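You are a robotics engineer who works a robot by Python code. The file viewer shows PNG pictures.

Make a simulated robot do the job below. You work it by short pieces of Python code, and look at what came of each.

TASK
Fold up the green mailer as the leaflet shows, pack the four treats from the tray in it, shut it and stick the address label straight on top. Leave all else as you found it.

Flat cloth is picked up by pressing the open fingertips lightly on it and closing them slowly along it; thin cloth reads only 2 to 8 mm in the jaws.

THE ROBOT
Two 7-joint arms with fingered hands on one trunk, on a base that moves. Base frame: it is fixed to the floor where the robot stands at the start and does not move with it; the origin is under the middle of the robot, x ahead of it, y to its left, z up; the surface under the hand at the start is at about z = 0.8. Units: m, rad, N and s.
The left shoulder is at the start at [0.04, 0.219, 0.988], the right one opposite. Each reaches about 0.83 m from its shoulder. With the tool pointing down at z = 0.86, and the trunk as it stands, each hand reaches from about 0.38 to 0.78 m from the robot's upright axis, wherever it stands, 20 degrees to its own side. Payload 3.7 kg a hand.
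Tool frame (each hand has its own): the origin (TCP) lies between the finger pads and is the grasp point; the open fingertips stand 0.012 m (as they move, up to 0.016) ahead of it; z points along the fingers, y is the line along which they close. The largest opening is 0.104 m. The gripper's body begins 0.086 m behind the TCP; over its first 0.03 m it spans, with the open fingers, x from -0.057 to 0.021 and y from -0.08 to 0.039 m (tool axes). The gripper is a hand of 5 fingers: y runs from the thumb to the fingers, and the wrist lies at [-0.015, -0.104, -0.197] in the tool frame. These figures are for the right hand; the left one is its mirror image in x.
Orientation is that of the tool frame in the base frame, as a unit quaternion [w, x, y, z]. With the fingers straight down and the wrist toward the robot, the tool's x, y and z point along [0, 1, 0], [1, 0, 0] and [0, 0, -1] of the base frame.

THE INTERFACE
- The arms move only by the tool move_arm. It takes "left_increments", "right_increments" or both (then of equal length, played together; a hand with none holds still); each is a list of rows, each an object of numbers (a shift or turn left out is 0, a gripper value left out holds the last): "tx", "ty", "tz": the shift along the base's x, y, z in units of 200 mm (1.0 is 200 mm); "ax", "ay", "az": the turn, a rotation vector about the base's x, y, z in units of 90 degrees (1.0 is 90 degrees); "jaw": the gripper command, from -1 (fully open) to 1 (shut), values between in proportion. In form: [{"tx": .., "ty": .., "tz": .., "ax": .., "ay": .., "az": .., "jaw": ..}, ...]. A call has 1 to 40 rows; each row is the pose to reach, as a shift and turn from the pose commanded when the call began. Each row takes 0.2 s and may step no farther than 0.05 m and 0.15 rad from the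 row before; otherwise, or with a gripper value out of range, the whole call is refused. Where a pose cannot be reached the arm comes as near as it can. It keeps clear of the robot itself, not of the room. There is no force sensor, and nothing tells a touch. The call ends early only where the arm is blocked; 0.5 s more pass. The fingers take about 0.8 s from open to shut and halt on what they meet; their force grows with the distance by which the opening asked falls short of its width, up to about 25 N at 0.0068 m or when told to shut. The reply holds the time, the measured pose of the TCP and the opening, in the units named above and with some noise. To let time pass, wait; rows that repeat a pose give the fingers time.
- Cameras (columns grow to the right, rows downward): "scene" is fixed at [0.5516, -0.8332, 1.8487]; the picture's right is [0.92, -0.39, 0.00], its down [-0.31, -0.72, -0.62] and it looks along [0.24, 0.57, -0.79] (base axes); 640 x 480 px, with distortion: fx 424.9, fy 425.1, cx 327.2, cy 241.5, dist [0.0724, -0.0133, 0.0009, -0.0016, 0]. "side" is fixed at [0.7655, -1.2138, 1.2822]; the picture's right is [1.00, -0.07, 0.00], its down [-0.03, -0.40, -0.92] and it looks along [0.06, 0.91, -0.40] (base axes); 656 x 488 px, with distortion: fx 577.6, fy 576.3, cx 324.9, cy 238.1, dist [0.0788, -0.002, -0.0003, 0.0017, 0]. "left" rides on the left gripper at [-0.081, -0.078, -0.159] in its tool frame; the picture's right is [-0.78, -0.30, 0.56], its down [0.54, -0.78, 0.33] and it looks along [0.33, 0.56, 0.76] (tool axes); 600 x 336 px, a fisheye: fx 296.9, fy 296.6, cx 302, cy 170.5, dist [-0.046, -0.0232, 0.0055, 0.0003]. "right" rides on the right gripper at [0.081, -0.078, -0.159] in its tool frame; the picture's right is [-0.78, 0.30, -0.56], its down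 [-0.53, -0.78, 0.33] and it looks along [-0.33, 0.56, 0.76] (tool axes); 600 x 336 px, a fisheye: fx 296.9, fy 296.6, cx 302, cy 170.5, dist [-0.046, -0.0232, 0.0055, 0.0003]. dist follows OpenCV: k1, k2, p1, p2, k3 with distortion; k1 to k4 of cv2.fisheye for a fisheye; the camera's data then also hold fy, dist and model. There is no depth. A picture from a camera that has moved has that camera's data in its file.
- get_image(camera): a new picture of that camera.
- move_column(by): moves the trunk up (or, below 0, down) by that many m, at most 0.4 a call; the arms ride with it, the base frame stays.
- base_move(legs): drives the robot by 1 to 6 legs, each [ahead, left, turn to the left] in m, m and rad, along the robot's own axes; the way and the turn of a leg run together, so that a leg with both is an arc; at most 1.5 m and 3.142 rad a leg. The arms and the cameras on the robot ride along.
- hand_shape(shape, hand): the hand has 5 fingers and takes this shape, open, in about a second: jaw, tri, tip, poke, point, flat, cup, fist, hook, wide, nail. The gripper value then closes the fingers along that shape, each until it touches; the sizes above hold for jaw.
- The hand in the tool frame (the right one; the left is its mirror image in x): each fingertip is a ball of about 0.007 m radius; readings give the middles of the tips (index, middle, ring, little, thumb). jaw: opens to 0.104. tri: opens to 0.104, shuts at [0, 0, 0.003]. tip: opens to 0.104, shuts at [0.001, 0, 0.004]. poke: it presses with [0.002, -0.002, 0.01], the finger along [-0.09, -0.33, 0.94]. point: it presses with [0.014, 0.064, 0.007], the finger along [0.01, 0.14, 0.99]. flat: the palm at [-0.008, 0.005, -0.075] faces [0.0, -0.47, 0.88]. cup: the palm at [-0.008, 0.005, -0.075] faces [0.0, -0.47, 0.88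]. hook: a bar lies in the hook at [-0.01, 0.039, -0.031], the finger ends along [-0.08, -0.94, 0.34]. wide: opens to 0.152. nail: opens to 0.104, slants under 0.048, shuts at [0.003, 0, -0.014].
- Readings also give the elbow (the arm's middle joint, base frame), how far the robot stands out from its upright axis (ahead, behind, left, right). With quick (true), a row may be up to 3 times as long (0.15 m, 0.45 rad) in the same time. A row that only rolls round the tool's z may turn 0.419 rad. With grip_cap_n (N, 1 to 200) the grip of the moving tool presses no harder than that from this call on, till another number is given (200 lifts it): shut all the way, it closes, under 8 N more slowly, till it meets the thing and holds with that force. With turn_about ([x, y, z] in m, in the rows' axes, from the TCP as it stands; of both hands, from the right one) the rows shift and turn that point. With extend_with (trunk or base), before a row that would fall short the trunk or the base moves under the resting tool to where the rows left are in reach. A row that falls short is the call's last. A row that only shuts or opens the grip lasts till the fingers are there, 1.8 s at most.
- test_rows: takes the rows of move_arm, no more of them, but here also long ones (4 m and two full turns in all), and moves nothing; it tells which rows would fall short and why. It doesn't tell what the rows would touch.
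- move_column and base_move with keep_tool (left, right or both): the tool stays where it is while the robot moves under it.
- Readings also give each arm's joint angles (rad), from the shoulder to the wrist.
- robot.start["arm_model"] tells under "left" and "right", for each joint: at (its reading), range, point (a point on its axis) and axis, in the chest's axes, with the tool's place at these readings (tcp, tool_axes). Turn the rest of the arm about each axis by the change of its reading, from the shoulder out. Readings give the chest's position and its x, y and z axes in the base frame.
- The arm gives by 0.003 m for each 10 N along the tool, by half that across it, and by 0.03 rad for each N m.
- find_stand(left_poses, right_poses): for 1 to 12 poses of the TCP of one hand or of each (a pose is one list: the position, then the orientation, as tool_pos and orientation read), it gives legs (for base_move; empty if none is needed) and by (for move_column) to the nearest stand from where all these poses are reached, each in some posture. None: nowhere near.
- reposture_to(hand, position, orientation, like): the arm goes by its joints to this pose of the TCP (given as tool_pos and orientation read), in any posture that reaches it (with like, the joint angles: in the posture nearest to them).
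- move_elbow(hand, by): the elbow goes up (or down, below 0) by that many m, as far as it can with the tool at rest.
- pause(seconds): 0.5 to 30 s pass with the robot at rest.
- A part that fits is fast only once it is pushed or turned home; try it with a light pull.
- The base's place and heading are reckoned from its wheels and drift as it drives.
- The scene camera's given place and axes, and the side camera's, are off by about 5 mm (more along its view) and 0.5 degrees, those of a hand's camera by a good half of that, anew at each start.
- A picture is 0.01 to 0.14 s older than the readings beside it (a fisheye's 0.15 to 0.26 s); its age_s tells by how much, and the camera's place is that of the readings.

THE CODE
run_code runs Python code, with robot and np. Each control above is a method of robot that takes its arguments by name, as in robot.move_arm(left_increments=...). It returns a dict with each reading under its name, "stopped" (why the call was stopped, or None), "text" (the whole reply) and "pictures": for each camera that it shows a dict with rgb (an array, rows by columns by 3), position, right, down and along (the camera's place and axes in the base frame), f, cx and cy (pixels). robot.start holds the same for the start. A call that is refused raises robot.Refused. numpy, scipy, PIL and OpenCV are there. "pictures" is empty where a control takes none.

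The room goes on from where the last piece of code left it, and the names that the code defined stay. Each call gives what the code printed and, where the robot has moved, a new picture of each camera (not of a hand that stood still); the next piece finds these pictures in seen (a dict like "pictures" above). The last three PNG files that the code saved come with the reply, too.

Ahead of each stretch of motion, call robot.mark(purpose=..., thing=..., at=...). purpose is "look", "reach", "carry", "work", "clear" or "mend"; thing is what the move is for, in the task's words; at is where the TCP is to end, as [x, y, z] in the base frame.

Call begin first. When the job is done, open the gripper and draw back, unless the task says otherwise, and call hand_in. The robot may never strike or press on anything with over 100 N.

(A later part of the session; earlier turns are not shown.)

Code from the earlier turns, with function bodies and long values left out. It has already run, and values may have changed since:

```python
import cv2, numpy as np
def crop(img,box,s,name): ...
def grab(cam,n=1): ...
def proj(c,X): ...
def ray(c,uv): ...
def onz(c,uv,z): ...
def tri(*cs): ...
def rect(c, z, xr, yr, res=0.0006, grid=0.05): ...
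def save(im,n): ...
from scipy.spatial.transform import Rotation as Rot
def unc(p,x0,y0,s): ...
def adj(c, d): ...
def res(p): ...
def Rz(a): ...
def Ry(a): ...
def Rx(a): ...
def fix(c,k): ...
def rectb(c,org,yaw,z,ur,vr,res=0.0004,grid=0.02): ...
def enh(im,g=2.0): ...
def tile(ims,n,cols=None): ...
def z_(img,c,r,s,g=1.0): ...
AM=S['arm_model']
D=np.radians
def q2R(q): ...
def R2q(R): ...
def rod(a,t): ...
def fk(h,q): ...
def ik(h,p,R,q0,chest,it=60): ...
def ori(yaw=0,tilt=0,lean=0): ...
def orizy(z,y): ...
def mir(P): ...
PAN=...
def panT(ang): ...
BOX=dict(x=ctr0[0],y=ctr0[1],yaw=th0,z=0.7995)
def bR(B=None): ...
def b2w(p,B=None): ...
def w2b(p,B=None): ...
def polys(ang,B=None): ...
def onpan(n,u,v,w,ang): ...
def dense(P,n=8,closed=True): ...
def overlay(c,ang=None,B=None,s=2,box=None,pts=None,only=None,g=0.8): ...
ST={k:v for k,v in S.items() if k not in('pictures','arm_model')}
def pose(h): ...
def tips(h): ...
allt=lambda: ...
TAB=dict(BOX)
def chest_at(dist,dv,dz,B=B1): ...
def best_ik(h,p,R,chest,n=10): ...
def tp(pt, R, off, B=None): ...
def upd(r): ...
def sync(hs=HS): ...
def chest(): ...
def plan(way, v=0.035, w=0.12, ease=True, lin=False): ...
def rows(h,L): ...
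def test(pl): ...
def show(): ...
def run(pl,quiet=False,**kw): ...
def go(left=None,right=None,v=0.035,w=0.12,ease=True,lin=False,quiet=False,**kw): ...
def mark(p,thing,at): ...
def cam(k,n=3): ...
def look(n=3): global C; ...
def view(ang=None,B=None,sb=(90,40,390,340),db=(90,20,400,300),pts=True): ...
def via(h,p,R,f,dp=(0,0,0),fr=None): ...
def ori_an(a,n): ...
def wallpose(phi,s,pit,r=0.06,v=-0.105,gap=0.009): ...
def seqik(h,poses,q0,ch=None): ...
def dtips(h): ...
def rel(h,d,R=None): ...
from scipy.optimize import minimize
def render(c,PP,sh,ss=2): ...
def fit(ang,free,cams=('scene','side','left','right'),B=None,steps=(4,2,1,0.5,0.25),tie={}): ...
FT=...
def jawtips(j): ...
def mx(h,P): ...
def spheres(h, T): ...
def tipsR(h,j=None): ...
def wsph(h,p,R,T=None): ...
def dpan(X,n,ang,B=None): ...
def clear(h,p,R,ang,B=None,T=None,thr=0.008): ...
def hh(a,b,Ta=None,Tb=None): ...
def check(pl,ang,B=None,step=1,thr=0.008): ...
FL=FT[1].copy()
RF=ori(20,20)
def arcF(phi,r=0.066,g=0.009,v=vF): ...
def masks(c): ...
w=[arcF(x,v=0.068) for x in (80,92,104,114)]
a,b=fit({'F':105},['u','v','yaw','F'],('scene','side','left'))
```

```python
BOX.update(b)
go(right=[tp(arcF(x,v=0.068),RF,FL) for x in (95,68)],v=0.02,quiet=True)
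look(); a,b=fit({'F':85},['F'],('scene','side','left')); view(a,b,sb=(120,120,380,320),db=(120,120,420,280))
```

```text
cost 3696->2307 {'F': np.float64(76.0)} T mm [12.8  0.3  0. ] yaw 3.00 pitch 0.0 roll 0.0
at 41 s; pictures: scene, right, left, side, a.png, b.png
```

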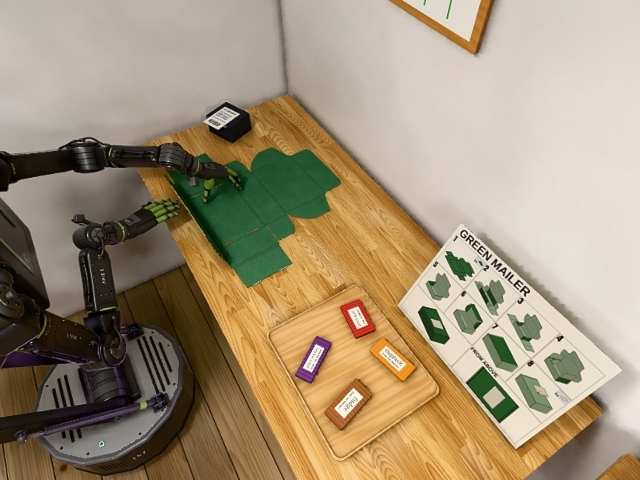

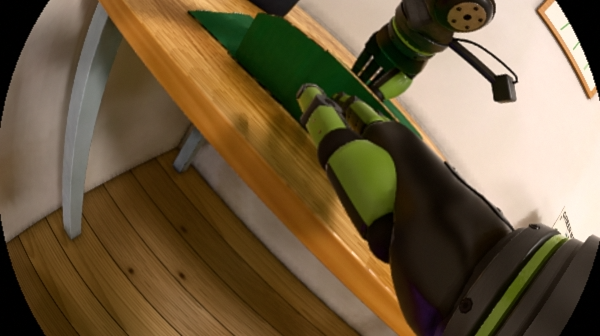

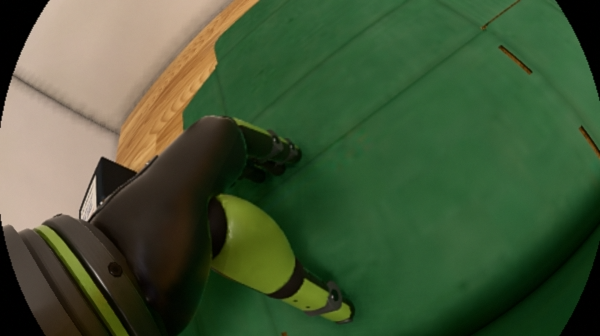

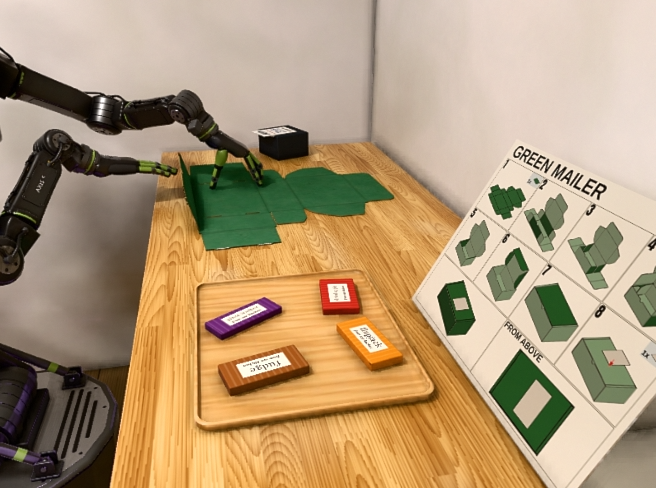

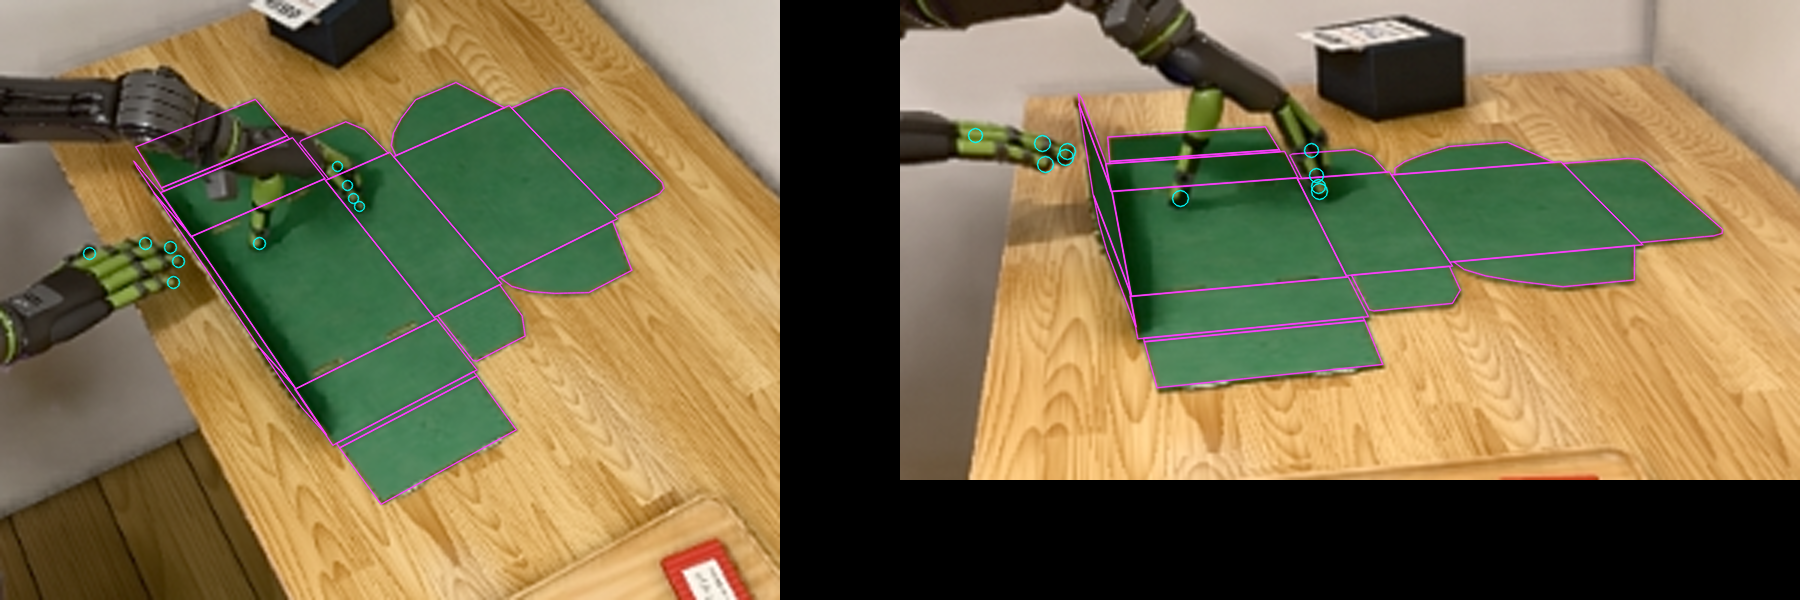

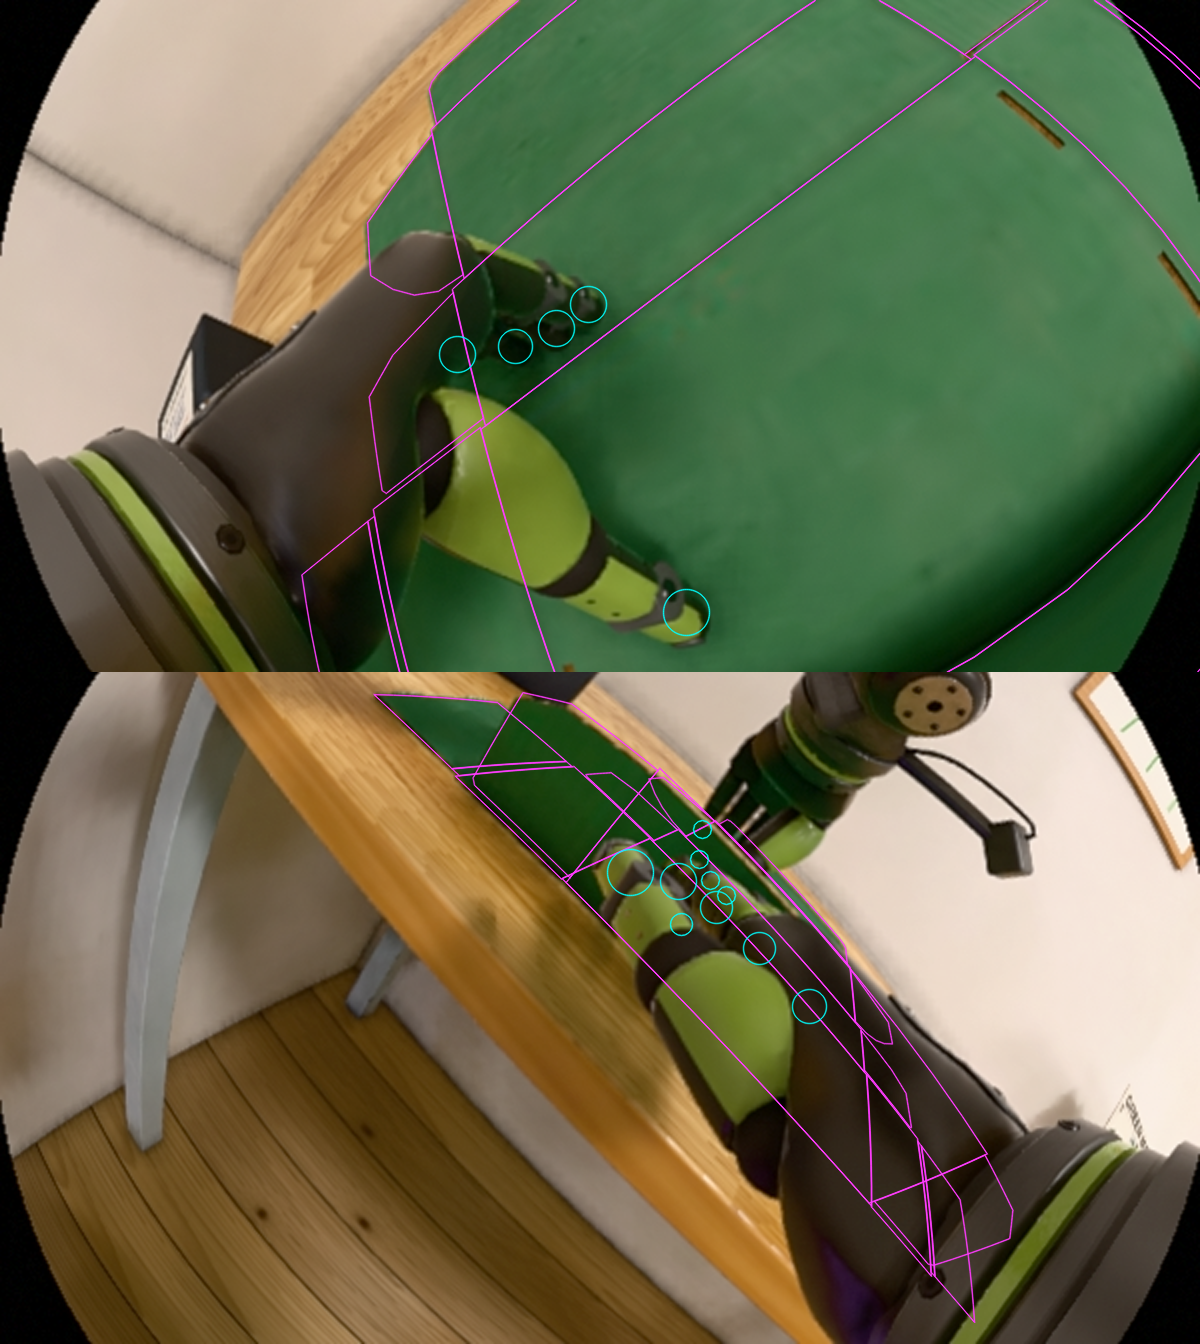

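```python
go(right=[tp(arcF(x,r=0.064,v=0.068),RF,FL) for x in (90,108,125)],v=0.018,quiet=True)
look(); a,b=fit({'F':118},['u','v','yaw','F'],('scene','side','left'))
save(overlay(C['left'],a,b),'c.png')
mark('clear','front wall of the green mailer',tp([-0.135,0.02,0.075],RF,FL)[0])
go(right=[tp(x,RF,FL) for x in (arcF(100,v=0.068),[-0.125,0.055,0.066])],v=0.025)
look(); a,b=fit({'F':85},['u','v','yaw','F'],('scene','side','left')); view(a,b,sb=(120,120,380,320),db=(120,120,420,280))
```

```text
cost 5422->4617 {'F': np.float64(119.0)} T mm [15.   1.4  0. ] yaw 2.40 pitch 0.0 roll 0.0
left box [34.2032 67.0622 11.    ] err mm [ 1.3838 -1.0531  5.    ] rot [ 0.04 -0.99 -0.09] gap 0.099 q [ 0.99  0.46 -0.99  1.48  0.54 -1.32  0.82] elbowT [-0.274  0.283  0.155]
right box [-216.9956   33.7143   10.9   ] err mm [-0.2414 -0.0215 -1.171 ] rot [-0.   -0.12 -0.13] gap 0.0001 q [ 0.26  0.07 -1.07  2.17 -0.37 -1.45  0.65] elbowT [-0.437 -0.29  -0.001]
t 44.4 chest [0.0512, 0.0016, 1.107]
cost 3493->2347 {'F': np.float64(81.0)} T mm [15.7  1.2  0. ] yaw 2.33 pitch 0.0 roll 0.0
at 44 s; pictures: scene, right, left, side, c.png, a.png, b.png
```

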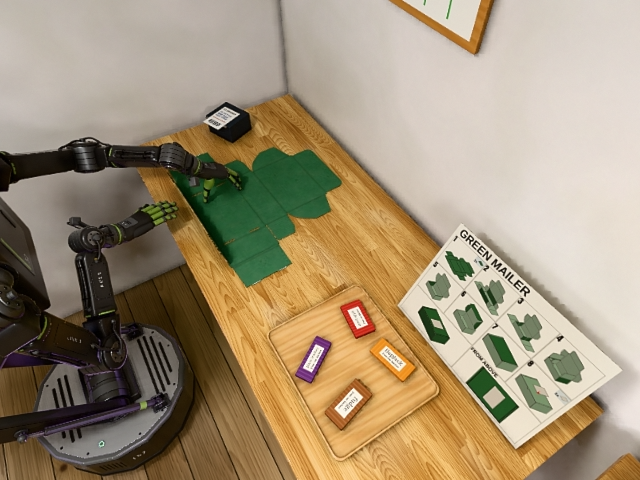

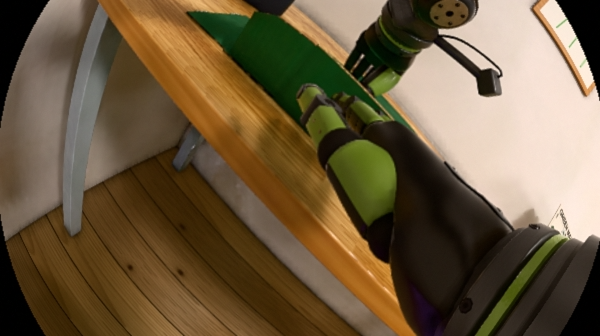

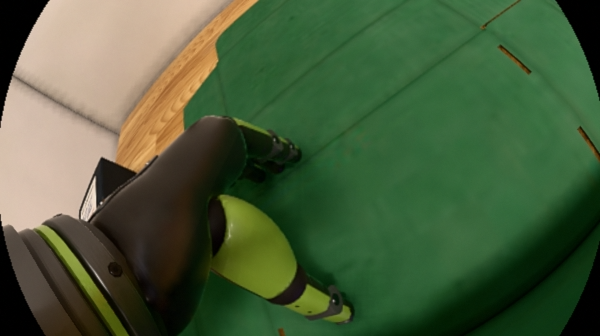

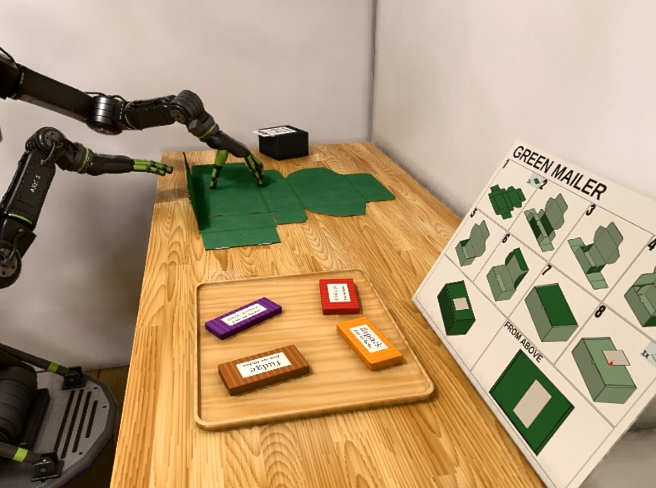

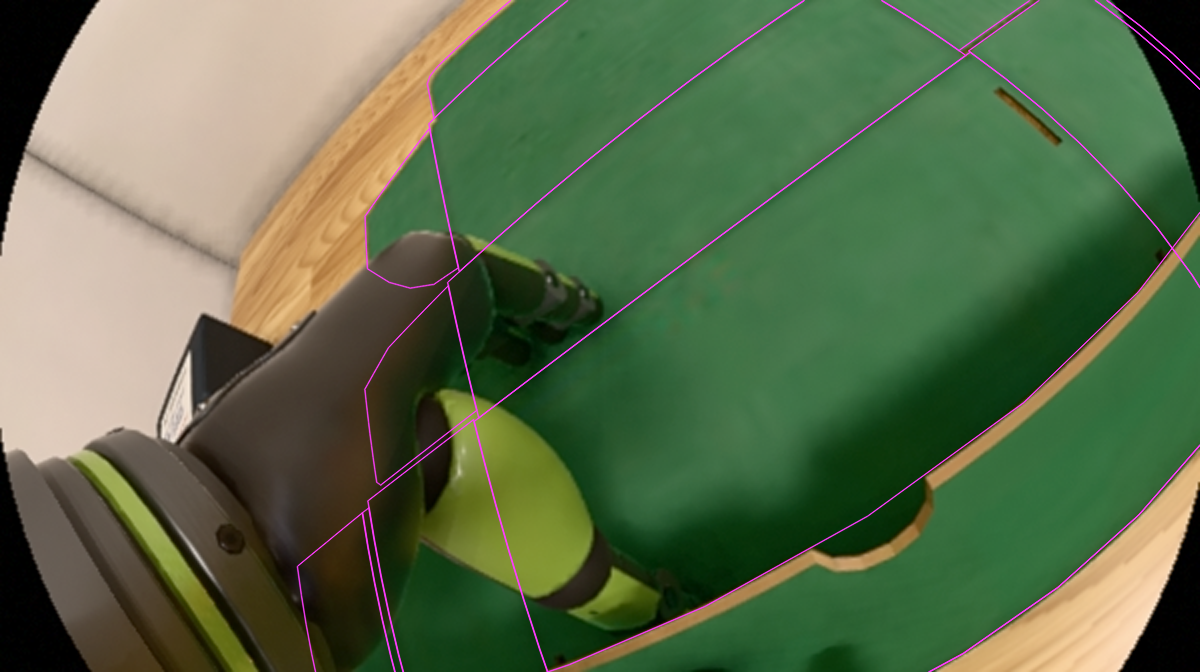

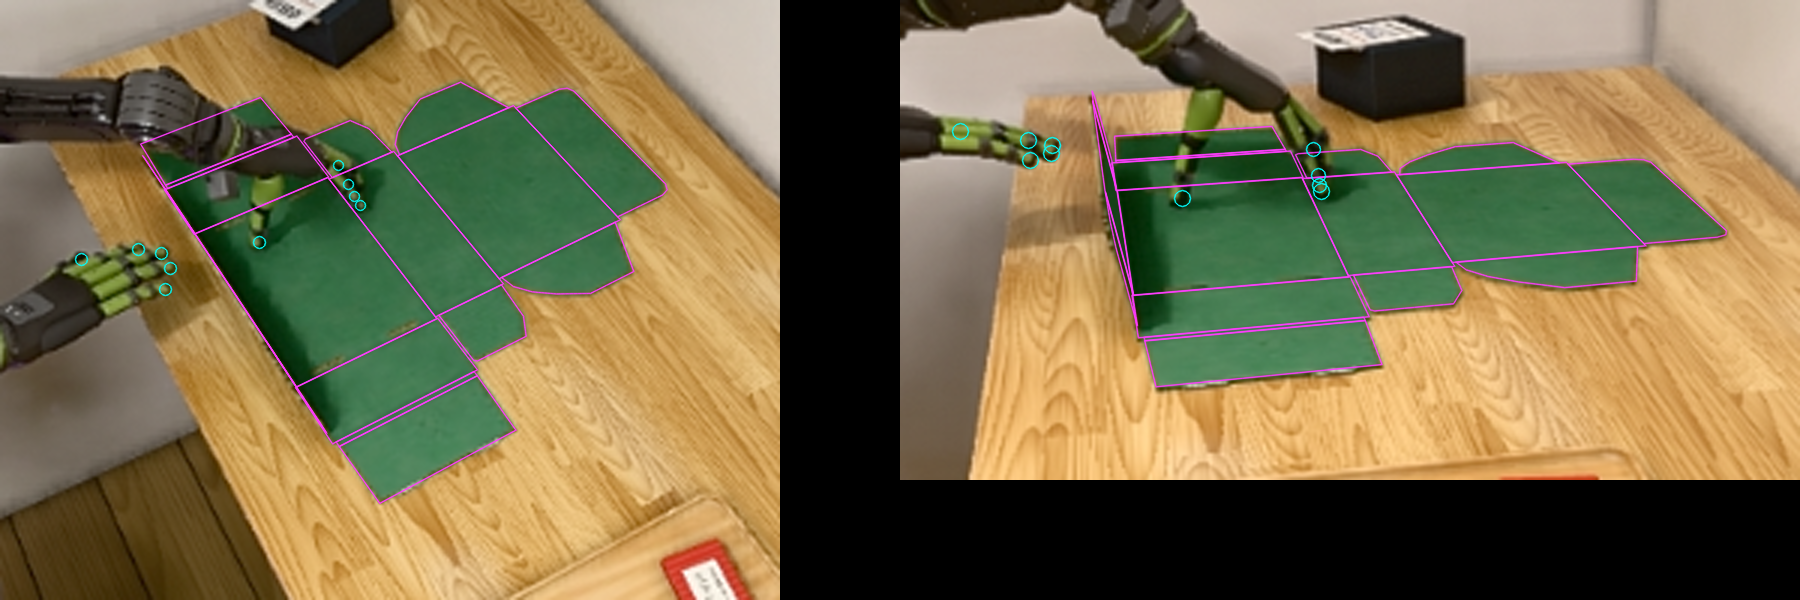

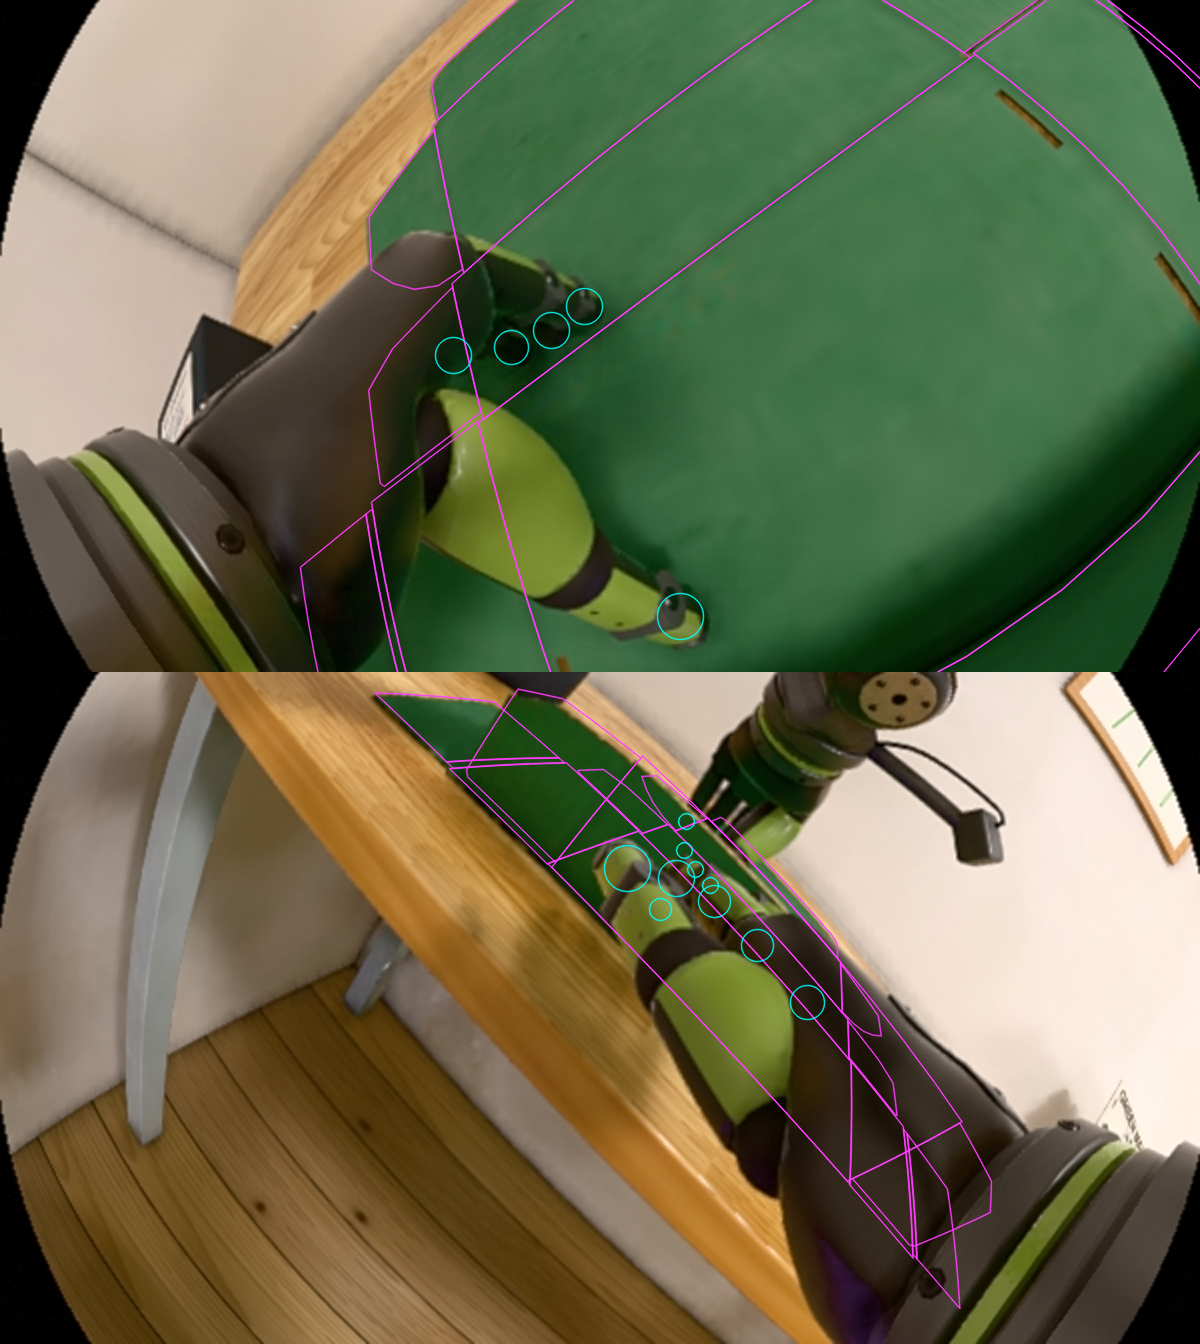

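```python
BOX.update(b); A={'F':81}
B1=dict(TAB); B1['x'],B1['y']=b2w([-0.1135,0.0,0],TAB)[:2]
TH=np.array([0,-0.0585,0.0025])
wr=[tp([-0.125,-0.02,0.10],ori(28,20),FL),tp([-0.085,-0.13,0.125],ori(50,18),FL),tp([-0.02,-0.22,0.11],ori(72,15),FL),tp([0.145,-0.245,0.05],ori(82,14),FL,B1)]
Rl=Rz(-D(2.3))@ori(0)
wl=[rel('left',[0,0,0.008]),tp([-0.026,0.062,0.0135],Rl,TH),tp([-0.04,0.02,0.0135],Rl,TH),tp([-0.068,-0.014,0.0135],Rl,TH)]
pl=plan({'left':wl,'right':wr}); check(pl,A); r=robot.test_rows(**{h+'_increments':rows(h,L) for h,L in pl.items()}); print(r['text'][:300])
```

```text
0 wrist/f1 86  l:['base-th -3', 'B-f1 -5', 'table-f1 -1'] r:[]
1 cam/f2 81  l:['base-th 1', 'B-f1 -1', 'table-f1 2'] r:[]
2 cam/f1 74  l:['base-th 3', 'B-f1 1', 'table-f1 4'] r:[]
3 cam/f1 69  l:['base-th 4', 'B-f1 2', 'table-f1 5'] r:[]
4 cam/f1 68  l:['base-th 4', 'B-f1 2', 'table-f1 6'] r:[]
5 cam/f1 73  l:['base-th 5', 'B-f1 3', 'table-f1 6'] r:[]
6 cam/f1 83  l:['base-th 5', 'B-f1 3', 'table-f1 6'] r:[]
7 cam/f1 96  l:['base-th 5', 'B-f1 3', 'table-f1 6'] r:[]
8 cam/f1 109  l:['base-th 5', 'B-f1 3', 'table-f1 6'] r:[]
9 cam/f0 121  l:['base-th 5', 'B-f1 3', 'table-f1 6'] r:[]
10 cam/f0 132  l:['base-f1 3', 'B-f1 3', 'table-f1 6'] r:[]
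11 cam/f0 142  l:['base-f1 3', 'B-f1 3', 'table-f1 6'] r:[]
12 cam/f0 154  l:['base-f1 3', 'B-f1 7', 'table-f1 6'] r:[]
13 cam/f0 175  l:['base-f1 3', 'table-f1 6'] r:[]
14 cam/f0 186  l:['base-f1 3', 'F-th 4', 'table-f1 6'] r:[]
every row is in reach
left fingertips at the last pose, as now bent (base frame): [[0.668, 0.133, 0.817], [0.666, 0.15, 0.816], [0.665, 0.167, 0.82], [0.66, 0.182, 0.839], [0.55, 0.122, 0.818]]
right fingertips at the last pose, as now bent (base frame): [[0.645, -0.103, 0.856], [0.668, -0.092, 0.85
at 44 s; pictures: scene, side
```

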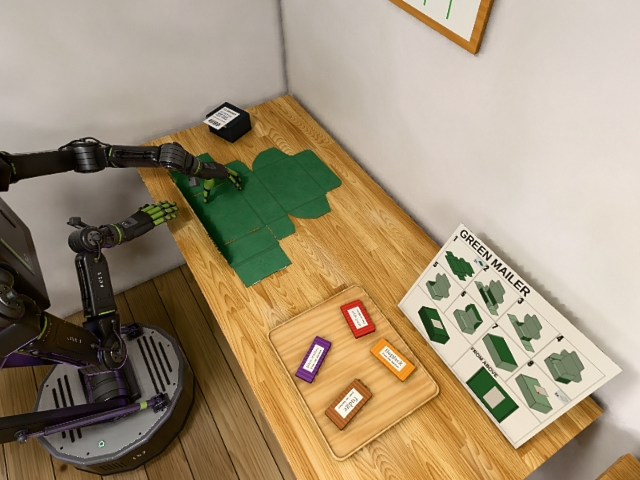

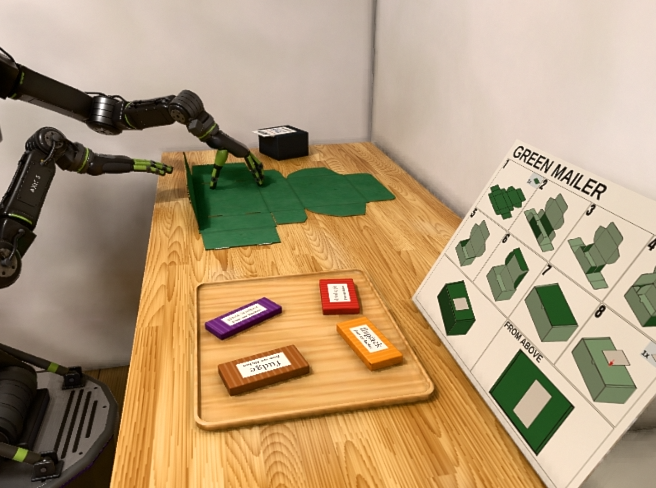

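```python
mark('reach','back wall of the green mailer',wr[-1][0])
run(pl,quiet=True)
mark('work','green mailer',rel('left',[-0.135,0,0])[0])
go(left=[rel('left',[-0.135,0,0])],v=0.016)
look(); a,b=fit(A,['u','v','yaw','F'],('scene','side','left'),B=B1); view(a,b,sb=(90,120,380,340),db=(60,100,400,280))
```

```text
left box [-144.968   -12.2577   17.8   ] err mm [-0.5321 -1.3867  1.8   ] rot [ 0.    0.   -0.04] gap 0.0973 q [ 0.84  0.42 -1.11  2.09  0.37 -1.78  1.2 ] elbowT [-0.301  0.265  0.115]
right box [ -23.0878 -343.417     5.1   ] err mm [ 0.0497 -1.8359 -1.0392] rot [ 0.15  0.05 -0.01] gap 0.0001 q [ 1.    0.59 -0.59  0.77  1.69 -1.56 -1.5 ] elbowT [-0.291 -0.452  0.172]
t 50.9 chest [0.0523, -0.0005, 1.1061]
cost 18167->6796 {'F': np.float64(75.0)} T mm [-115.5   -3.2    0. ] yaw -1.73 pitch 0.0 roll 0.0
at 52 s; pictures: scene, right, left, side, b.png
```

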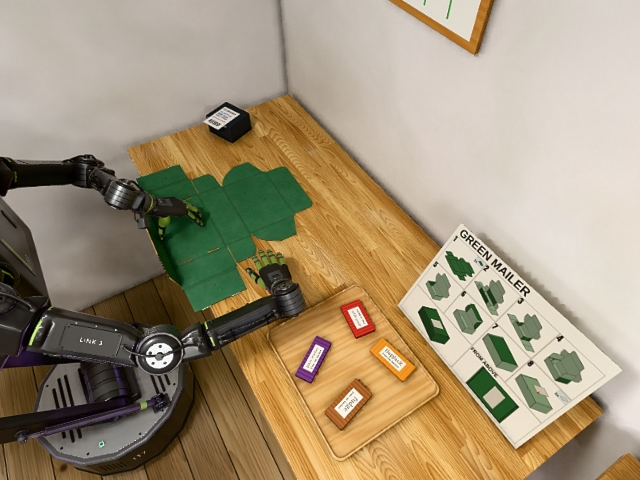

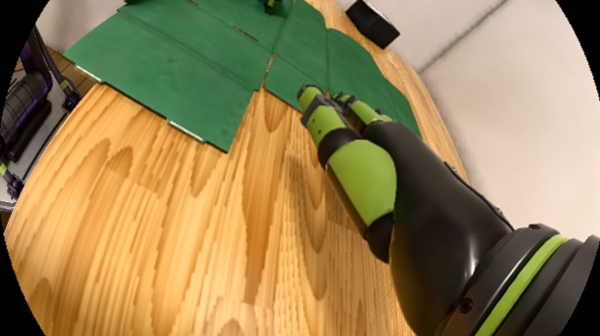

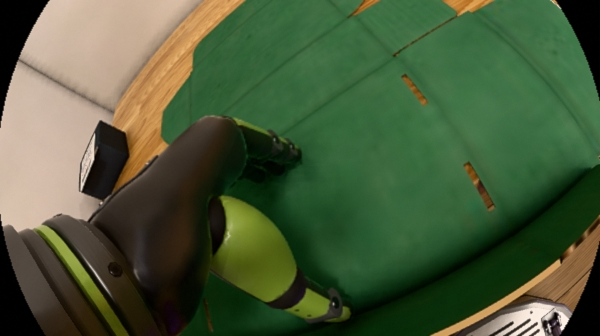

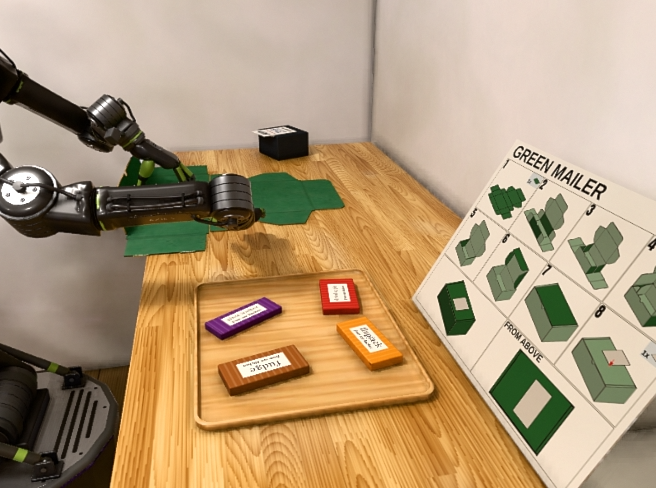

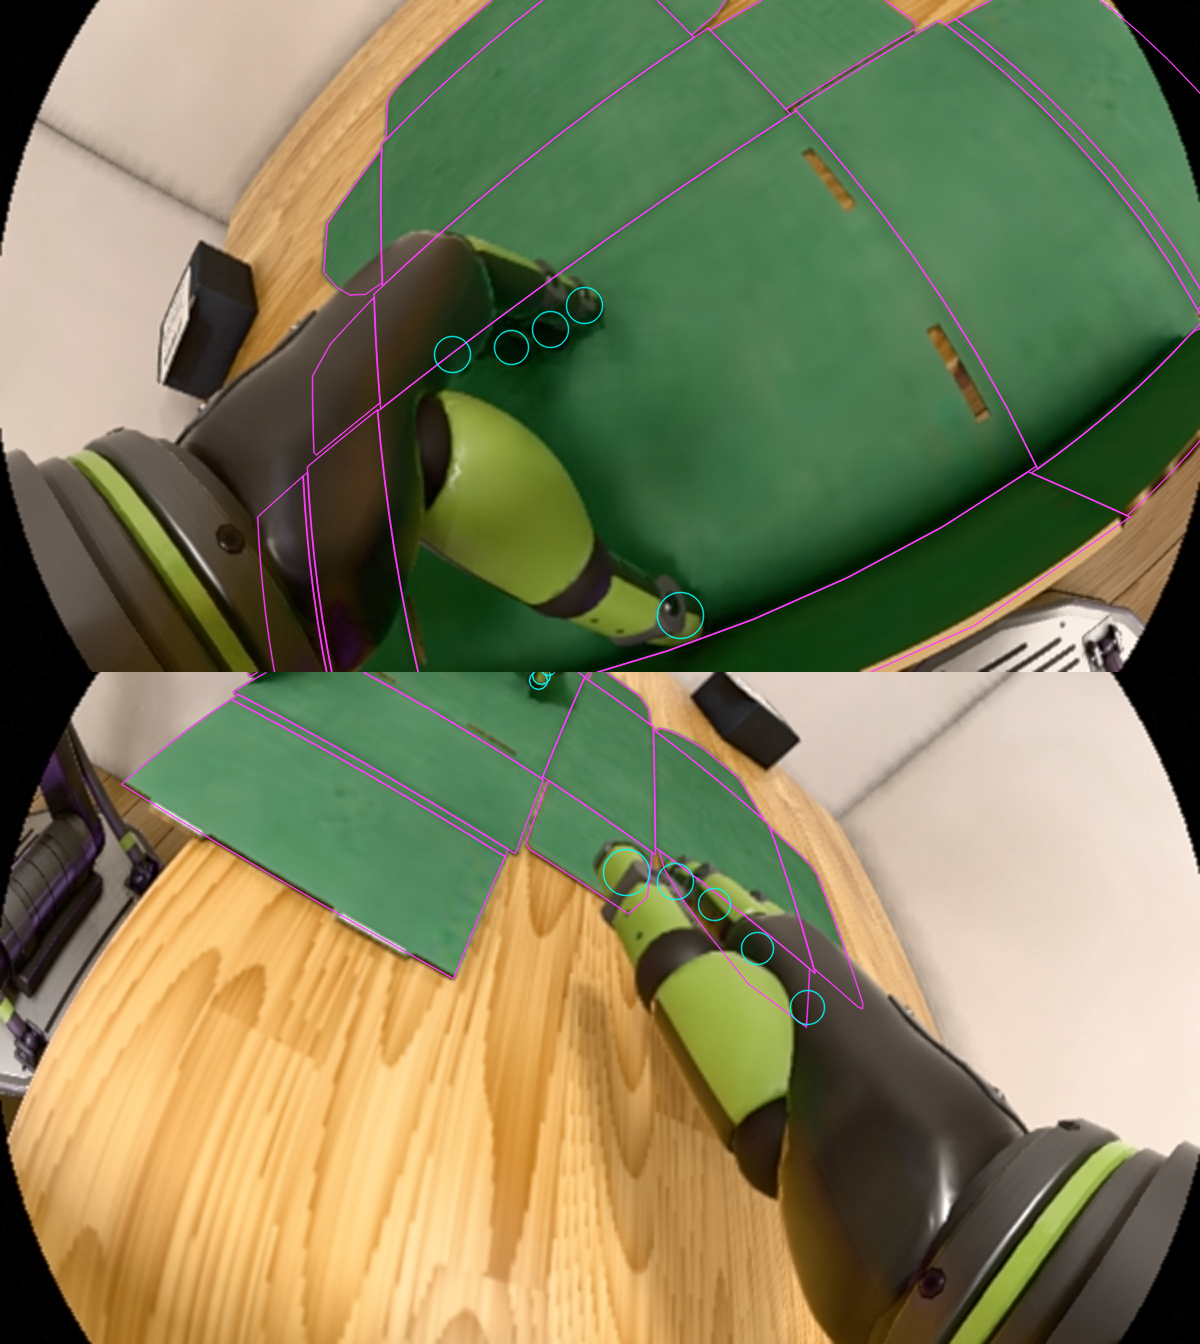

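```python
BOX.update(b); A={'F':78}
def tilted(B,deg):
    piv=b2w([-0.1585,0,0],TAB); piv[2]=0.7995; Q=rod(bR(TAB)[:,1],-D(deg))
    c=Q@(np.array([B['x'],B['y'],B['z']])-piv)+piv; R=Q@bR(B); e=Rot.from_matrix(R).as_euler('ZYX')
    return dict(x=c[0],y=c[1],z=c[2],yaw=e[0],pitch=e[1],roll=e[2])
BT=tilted(BOX,9)
def wallp(phi,s,pit,r,v,rho=0,pre=0.003,B=None):
    e=np.array([np.cos(D(phi)),0,np.sin(D(phi))]); o=np.array([np.sin(D(phi)),0,-np.cos(D(phi))])
    a=np.cos(D(s))*(np.cos(D(pit))*np.array([0,1,0])-np.sin(D(pit))*e)+np.sin(D(s))*o
    R=rod(a,D(rho))@ori_an(a,o); pt=np.array([0.081,v,0])+r*e+0.04*o; an=dict(A,B=phi)
    X,rr,nm=wsph('right',*tp(pt,R,FL,B),FT); Q=w2b(X,B); d=(Q-[0.081,0,0])@o-rr-0.0025; d[Q[:,1]<-0.122]=1
    pt=pt-o*(d.min()+pre); return tp(pt,R,FL,B),an,nm[d.argmin()]
seq=[]
for prm in ((20,6,-10,0.112,-0.092),(32,4,-6,0.10,-0.09),(48,3,2,0.088,-0.085),(65,0,12,0.078,-0.08),(82,-4,20,0.072,-0.075),(98,-8,22,0.07,-0.075,10),(116,-10,22,0.07,-0.075,22)):
    P_,an,c=wallp(*prm); seq.append(('b%d'%prm[0],P_)); print(prm[0],c,clear('right',*P_,an,T=FT,thr=0.012),(w2b(FT@P_[1].T+P_[0])*1000).round()[[0,1,4]].tolist())
ins=[('in0',tp([0.192,-0.225,0.012],ori(80,18),FL)),('in1',tp([0.192,-0.095,0.014],ori(80,19,0),FL))]
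for n,P_ in ins: print(n,clear('right',*P_,A,BT,T=FT,thr=0.012))
seqik('right',ins+seq,ST['right_joint angles']);
```

```text
20 f1 ['B-f0 -1', 'lid-f1 -1', 'eBR-f0 -10', 'wR-f1 -10', 'table-th 5'] [[169.0, -99.0, 16.0], [191.0, -92.0, 24.0], [132.0, -140.0, 10.0]]
32 f1 ['B-f0 -0', 'lid-f1 -1', 'eBR-palm -11', 'wR-f2 -10', 'iR-cam 5', 'table-cam 3'] [[154.0, -99.0, 28.0], [173.0, -90.0, 41.0], [122.0, -142.0, 15.0]]
48 f2 ['B-f1 -0', 'lid-f2 -0', 'eBR-palm -15', 'wR-f3 -10', 'iR-cam 11', 'table-cam 2'] [[137.0, -97.0, 38.0], [151.0, -85.0, 55.0], [115.0, -145.0, 22.0]]
65 f2 ['B-f1 -1', 'lid-f2 -1', 'eBR-palm -8', 'wR-f2 -7'] [[121.0, -96.0, 46.0], [128.0, -80.0, 64.0], [111.0, -147.0, 30.0]]
82 f2 ['B-f1 0', 'lid-f2 -1', 'eBR-palm -0', 'wR-palm -9'] [[104.0, -93.0, 52.0], [104.0, -75.0, 69.0], [103.0, -147.0, 41.0]]
98 f1 ['B-f0 -1', 'lid-f1 -1', 'eBR-th -3', 'wR-palm -5'] [[81.0, -94.0, 54.0], [80.0, -75.0, 70.0], [81.0, -148.0, 46.0]]
116 f0 ['B-f0 -2', 'lid-f1 4', 'eBR-th -7', 'wR-palm 1'] [[63.0, -94.0, 52.0], [61.0, -75.0, 68.0], [61.0, -149.0, 45.0]]
in0 ['table-f1 7']
in1 ['B-f0 1', 'lid-f0 4', 'eBR-th -10', 'wR-f2 -8', 'table-f1 9']
in0      [ 1.19  0.37 -0.6   0.13  1.67 -1.5  -1.84] err 0.001 elb [-0.24 -0.39  0.21] wr [ 0.02 -0.48  0.12]
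in1      [ 1.26  0.11 -0.61  0.06  1.67 -1.38 -1.82] err 0.045 elb [-0.22 -0.31  0.22] wr [ 0.06 -0.34  0.13]
b20      [ 1.25  0.11 -0.5   0.06  1.78 -1.3  -2.26] err 0.092 elb [-0.22 -0.31  0.22] wr [ 0.05 -0.34  0.13]
b32      [ 1.27  0.11 -0.47  0.06  1.83 -1.36 -2.54] err 0.118 elb [-0.22 -0.31  0.23] wr [ 0.06 -0.34  0.14]
b48      [ 1.33  0.09 -0.47  0.06  1.84 -1.43 -2.86] err 0.150 elb [-0.21 -0.31  0.25] wr [ 0.07 -0.33  0.18]
b65      [ 1.4   0.11 -0.28  0.06  1.57 -1.45 -2.97] err 0.130 elb [-0.21 -0.31  0.27] wr [ 0.07 -0.35  0.22]
b82      [ 1.47  0.07 -0.36  0.06  1.57 -1.5  -2.97] err 0.136 elb [-0.21 -0.3   0.29] wr [ 0.08 -0.33  0.26]
b98      [ 1.58  0.02 -0.44  0.06  1.57 -1.55 -2.97] err 0.192 elb [-0.21 -0.28  0.33] wr [ 0.08 -0.29  0.33]
b116     [ 1.77 -0.09 -0.53  0.06  1.57 -1.6  -2.97] err 0.300 elb [-0.22 -0.25  0.38] wr [ 0.07 -0.22  0.44]
at 52 s; pictures: none, as the robot has not moved
```

```python
for h in AM: AM[h]['lo'][3]=0.3
seq=[]
for prm in ((21,3,-14,0.112,-0.088),(33,-1,-8,0.10,-0.085,4),(48,-5,2,0.088,-0.08,6),(65,-8,10,0.078,-0.075,8),(82,-11,16,0.072,-0.072,12),(98,-15,18,0.07,-0.072,20),(116,-20,18,0.07,-0.072,32)):
    P_,an,c=wallp(*prm); seq.append(('b%d'%prm[0],P_)); print(prm[0],c,clear('right',*P_,an,T=FT,thr=0.015),(w2b(FT@P_[1].T+P_[0])*1000).round()[[0,1,4]].tolist())
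ins=[('in0',tp([0.186,-0.225,0.012],ori(77,19),FL)),('in1',tp([0.192,-0.09,0.014],ori(77,19,0),FL))]
cp,cR=chest()
for du,dz in ((0,-0.06),(0.04,0),(0.04,-0.06)):
    print(du,dz); seqik('right',ins+seq,ST['right_joint angles'],(cp+cR@[du,0,dz],cR))
    seqik('left',[('hold',tp([-0.073,-0.055,0.007],ori(0),TH))],ST['left_joint angles'],(cp+cR@[du,0,dz],cR))
```

```text
21 f1 ['B-f0 -1', 'lid-f1 -2', 'eBR-palm -13', 'wR-f2 -10', 'iR-cam -3', 'table-th -2'] [[168.0, -93.0, 18.0], [190.0, -88.0, 27.0], [130.0, -132.0, 9.0]]
33 f1 ['B-f0 -1', 'lid-f1 -2', 'eBR-palm -14', 'wR-f2 -6', 'iR-cam -9', 'table-cam -10'] [[151.0, -93.0, 32.0], [171.0, -85.0, 45.0], [120.0, -135.0, 16.0]]
48 f1 ['B-f0 -0', 'lid-f1 -1', 'eBR-palm -9', 'wR-f1 -3', 'iR-cam 6', 'table-cam -7'] [[133.0, -92.0, 42.0], [147.0, -80.0, 59.0], [114.0, -140.0, 23.0]]
65 f1 ['B-f1 -2', 'lid-f1 -2', 'eBR-palm -6', 'wR-f1 -2', 'table-cam 11'] [[113.0, -90.0, 49.0], [121.0, -75.0, 67.0], [105.0, -141.0, 32.0]]
82 f0 ['B-f0 -2', 'lid-f1 0', 'eBR-th -2', 'wR-f1 0'] [[95.0, -89.0, 52.0], [99.0, -72.0, 70.0], [94.0, -143.0, 39.0]]
98 f0 ['B-f0 -2', 'lid-f1 5', 'eBR-th -2', 'wR-f1 6'] [[81.0, -90.0, 54.0], [81.0, -72.0, 71.0], [82.0, -144.0, 44.0]]
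116 f0 ['B-f0 -2', 'lid-f1 9', 'eBR-th -3', 'wR-f1 14'] [[63.0, -92.0, 53.0], [62.0, -72.0, 69.0], [65.0, -146.0, 47.0]]
0 -0.06
in0      [ 0.99  0.57 -0.54  0.78  1.72 -1.46 -1.42] err 0.000 elb [-0.29 -0.45  0.11] wr [ 0.   -0.48  0.11]
in1      [ 0.96  0.41 -0.63  0.98  1.61 -1.26 -1.17] err 0.000 elb [-0.28 -0.4   0.09] wr [ 0.01 -0.35  0.11]
b21      [ 0.79  0.42 -0.51  1.1   1.68 -1.03 -1.54] err 0.000 elb [-0.31 -0.4   0.05] wr [-0.02 -0.35  0.07]
b33      [ 0.81  0.39 -0.46  1.03  1.77 -1.13 -1.8 ] err 0.000 elb [-0.3  -0.4   0.05] wr [-0.01 -0.36  0.07]
b48      [ 0.89  0.36 -0.47  0.95  1.8  -1.26 -2.09] err 0.000 elb [-0.28 -0.39  0.07] wr [ 0.01 -0.36  0.1 ]
b65      [ 0.91  0.38 -0.48  1.06  1.76 -1.28 -2.25] err 0.000 elb [-0.28 -0.4   0.07] wr [ 0.   -0.35  0.13]
b82      [ 0.89  0.43 -0.5   1.25  1.69 -1.26 -2.32] err 0.000 elb [-0.29 -0.41  0.07] wr [-0.02 -0.34  0.16]
b98      [ 0.87  0.48 -0.51  1.4   1.64 -1.23 -2.33] err 0.000 elb [-0.3  -0.42  0.07] wr [-0.04 -0.33  0.18]
b116     [ 0.83  0.54 -0.53  1.57  1.57 -1.19 -2.29] err 0.000 elb [-0.31 -0.44  0.07] wr [-0.07 -0.32  0.19]
hold     [ 0.96  0.27 -1.08  2.05  0.44 -1.91  1.2 ] err 0.000 elb [-0.27  0.22  0.08] wr [-0.24 -0.04  0.21]
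0.04 0
in0      [ 0.78  0.63 -0.51  0.95  1.75 -1.37 -1.44] err 0.000 elb [-0.29 -0.46  0.13] wr [ 0.   -0.48  0.11]
in1      [ 0.77  0.47 -0.62  1.13  1.61 -1.17 -1.19] err 0.000 elb [-0.27 -0.42  0.11] wr [ 0.01 -0.35  0.11]
b21      [ 0.61  0.44 -0.49  1.2   1.7  -0.97 -1.62] err 0.000 elb [-0.31 -0.41  0.08] wr [-0.02 -0.35  0.07]
b33      [ 0.63  0.42 -0.45  1.14  1.8  -1.07 -1.88] err 0.000 elb [-0.3  -0.41  0.08] wr [-0.01 -0.36  0.07]
b48      [ 0.71  0.4  -0.46  1.09  1.81 -1.19 -2.14] err 0.000 elb [-0.28 -0.4   0.09] wr [ 0.01 -0.36  0.1 ]
b65      [ 0.71  0.43 -0.47  1.21  1.77 -1.21 -2.3 ] err 0.000 elb [-0.28 -0.41  0.09] wr [ 0.   -0.35  0.13]
b82      [ 0.69  0.48 -0.49  1.4   1.69 -1.18 -2.36] err 0.000 elb [-0.29 -0.42  0.1 ] wr [-0.02 -0.34  0.16]
b98      [ 0.67  0.53 -0.5   1.54  1.62 -1.14 -2.37] err 0.000 elb [-0.3  -0.44  0.1 ] wr [-0.04 -0.33  0.18]
b116     [ 0.63  0.59 -0.51  1.7   1.54 -1.1  -2.33] err 0.000 elb [-0.31 -0.45  0.1 ] wr [-0.07 -0.32  0.19]
hold     [ 0.82  0.32 -1.2   2.13  0.29 -1.87  1.28] err 0.000 elb [-0.26  0.23  0.1 ] wr [-0.24 -0.04  0.21]
0.04 -0.06
in0      [ 0.82  0.68 -0.5   1.08  1.76 -1.41 -1.29] err 0.000 elb [-0.29 -0.48  0.08] wr [ 0.   -0.48  0.11]
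in1      [ 0.84  0.51 -0.62  1.24  1.61 -1.23 -1.04] err 0.000 elb [-0.27 -0.43  0.07] wr [ 0.01 -0.35  0.11]
b21      [ 0.67  0.5  -0.5   1.34  1.66 -0.99 -1.43] err 0.000 elb [-0.3  -0.43  0.03] wr [-0.02 -0.35  0.07]
b33      [ 0.68  0.47 -0.46  1.28  1.77 -1.07 -1.69] err 0.000 elb [-0.29 -0.42  0.03] wr [-0.01 -0.36  0.07]
b48      [ 0.76  0.45 -0.46  1.22  1.8  -1.2  -1.97] err 0.000 elb [-0.27 -0.42  0.05] wr [ 0.01 -0.36  0.1 ]
b65      [ 0.79  0.47 -0.47  1.31  1.76 -1.23 -2.14] err 0.000 elb [-0.27 -0.42  0.05] wr [ 0.   -0.35  0.13]
b82      [ 0.79  0.51 -0.49  1.47  1.69 -1.22 -2.22] err 0.000 elb [-0.28 -0.43  0.06] wr [-0.02 -0.34  0.16]
b98      [ 0.77  0.56 -0.5   1.61  1.63 -1.19 -2.23] err 0.000 elb [-0.28 -0.44  0.06] wr [-0.04 -0.33  0.18]
b116     [ 0.74  0.61 -0.51  1.76  1.56 -1.16 -2.19] err 0.000 elb [-0.29 -0.46  0.06] wr [-0.07 -0.32  0.19]
hold     [ 1.01  0.3  -1.18  2.18  0.5  -1.98  1.36] err 0.000 elb [-0.22  0.23  0.09] wr [-0.24 -0.04  0.21]
at 52 s; pictures: none, as the robot has not moved
```

```python
def dists(h,P_,an,B=None,T=None):
    X,r,nm=wsph(h,P_[0],P_[1],T); d={n:dpan(X,n,an,B)-r for n in PAN}
    Q=w2b(X,TAB); d['table']=np.hypot(np.maximum(-0.1585-Q[:,0],0),np.maximum(np.maximum(X[:,2]-0.8,0.765-X[:,2]),0))-r
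    return d,X,r,np.array(nm)
SHR=chest()[0]+chest()[1]@AM['right']['P'][1]
def costb(x,phi,prev):
    s,pit,r,v,rho=x; P_,an,c=wallp(phi,s,pit,r/1000,v/1000,rho)
    d,X,rr,nm=dists('right',P_,an,T=FT); Q=w2b(X); o=np.array([np.sin(D(phi)),0,-np.cos(D(phi))]); e=np.array([np.cos(D(phi)),0,np.sin(D(phi))])
    sd=((Q-[0.081,0,0])@o-rr-0.0025)*1000; rad=(Q-[0.081,0,0])@e*1000; vv=-Q[:,1]*1000
    m=(vv>128)&(vv<207)&(rad>-3)&(rad<84); ear=np.degrees(np.max(-sd[m]/(vv[m]-122)))
    m=(vv>120)&(vv<195)&(rad>88); wg=np.degrees(np.max(-sd[m]/(vv[m]-112))) if m.any() else 0
    low=np.minimum.reduce([d['table'],d['iR'],d['oR']])*1000
    cl=min(low[nm=='cam'].min()-10,low[nm=='wrist'].min()-12,low.min()-3.5)
    W=P_[0]+P_[1]@[-0.015,-0.104,-0.197]; reach=np.linalg.norm(W-SHR)*1000
    J=(max(ear-4,0)/5)**2+(max(wg-6,0)/8)**2+min(cl,0)**2+(max(reach-580,0)/5)**2+((r-70)/18)**2+((v+70)/20)**2+(max(phi-rho-80,0)/8)**2
    if prev is not None: J+=(((np.array(x)-prev)/[10,12,20,15,18])**2).sum()
    return J,ear,wg,cl,reach,P_,an,c
prev=None; x=np.array([8,-10,112,-88,5.]); seq=[]
for phi in (20,33,48,65,82,98,116):
    so=minimize(lambda x:costb(x,phi,prev)[0],x,method='Nelder-Mead',options=dict(maxfev=350,initial_simplex=np.vstack([x,x+np.diag([4,6,-8,6,8])])))
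    x=so.x; prev=x.copy(); J,ear,wg,cl,reach,P_,an,c=costb(x,phi,None); seq.append((phi,x.copy()))
    print(phi,x.round(1),'ear %.0f wing %.0f cl %.0f reach %.0f'%(ear,wg,cl,reach),c,clear('right',*P_,an,T=FT,thr=0.012))
```

```text
20 [  8.1  -3.2 109.8 -92.1  -3.4] ear 7 wing 21 cl -0 reach 583 f2 ['B-f0 2', 'lid-f2 -1', 'eBR-th -7', 'wR-f1 -10', 'table-th 3']
33 [  4.8   4.2  99.3 -95.7  -7.4] ear 5 wing 17 cl 2 reach 580 f2 ['B-f0 7', 'lid-f2 -0', 'eBR-f0 -2', 'wR-f2 -10', 'table-th 9']
48 [ -2.2   9.4  86.5 -95.1  -1.9] ear 5 wing 15 cl -0 reach 579 f2 ['B-f1 1', 'lid-f2 -1', 'eBR-f0 -2', 'wR-f3 -8', 'table-cam 10']
65 [ -6.2  12.5  77.5 -96.3  -1. ] ear 5 wing 13 cl -0 reach 555 f2 ['B-f1 -2', 'lid-f2 -1', 'eBR-f1 -1', 'wR-f2 -4', 'table-cam 10']
82 [ -9.9  13.   74.  -87.5   4. ] ear 4 wing 7 cl 3 reach 529 f1 ['B-f1 -2', 'lid-f1 -1', 'eBR-f1 -2', 'wR-f2 -1']
98 [-13.3  13.2  71.8 -81.6  14.7] ear 5 wing -1 cl 13 reach 504 f0 ['B-f0 -2', 'lid-f1 3', 'eBR-th -1', 'wR-f1 3']
116 [-20.9  13.8  70.8 -78.6  30.8] ear 5 wing -14 cl 30 reach 486 f0 ['B-f0 -2', 'lid-f1 9', 'eBR-th -1']
at 52 s; pictures: none, as the robot has not moved
```

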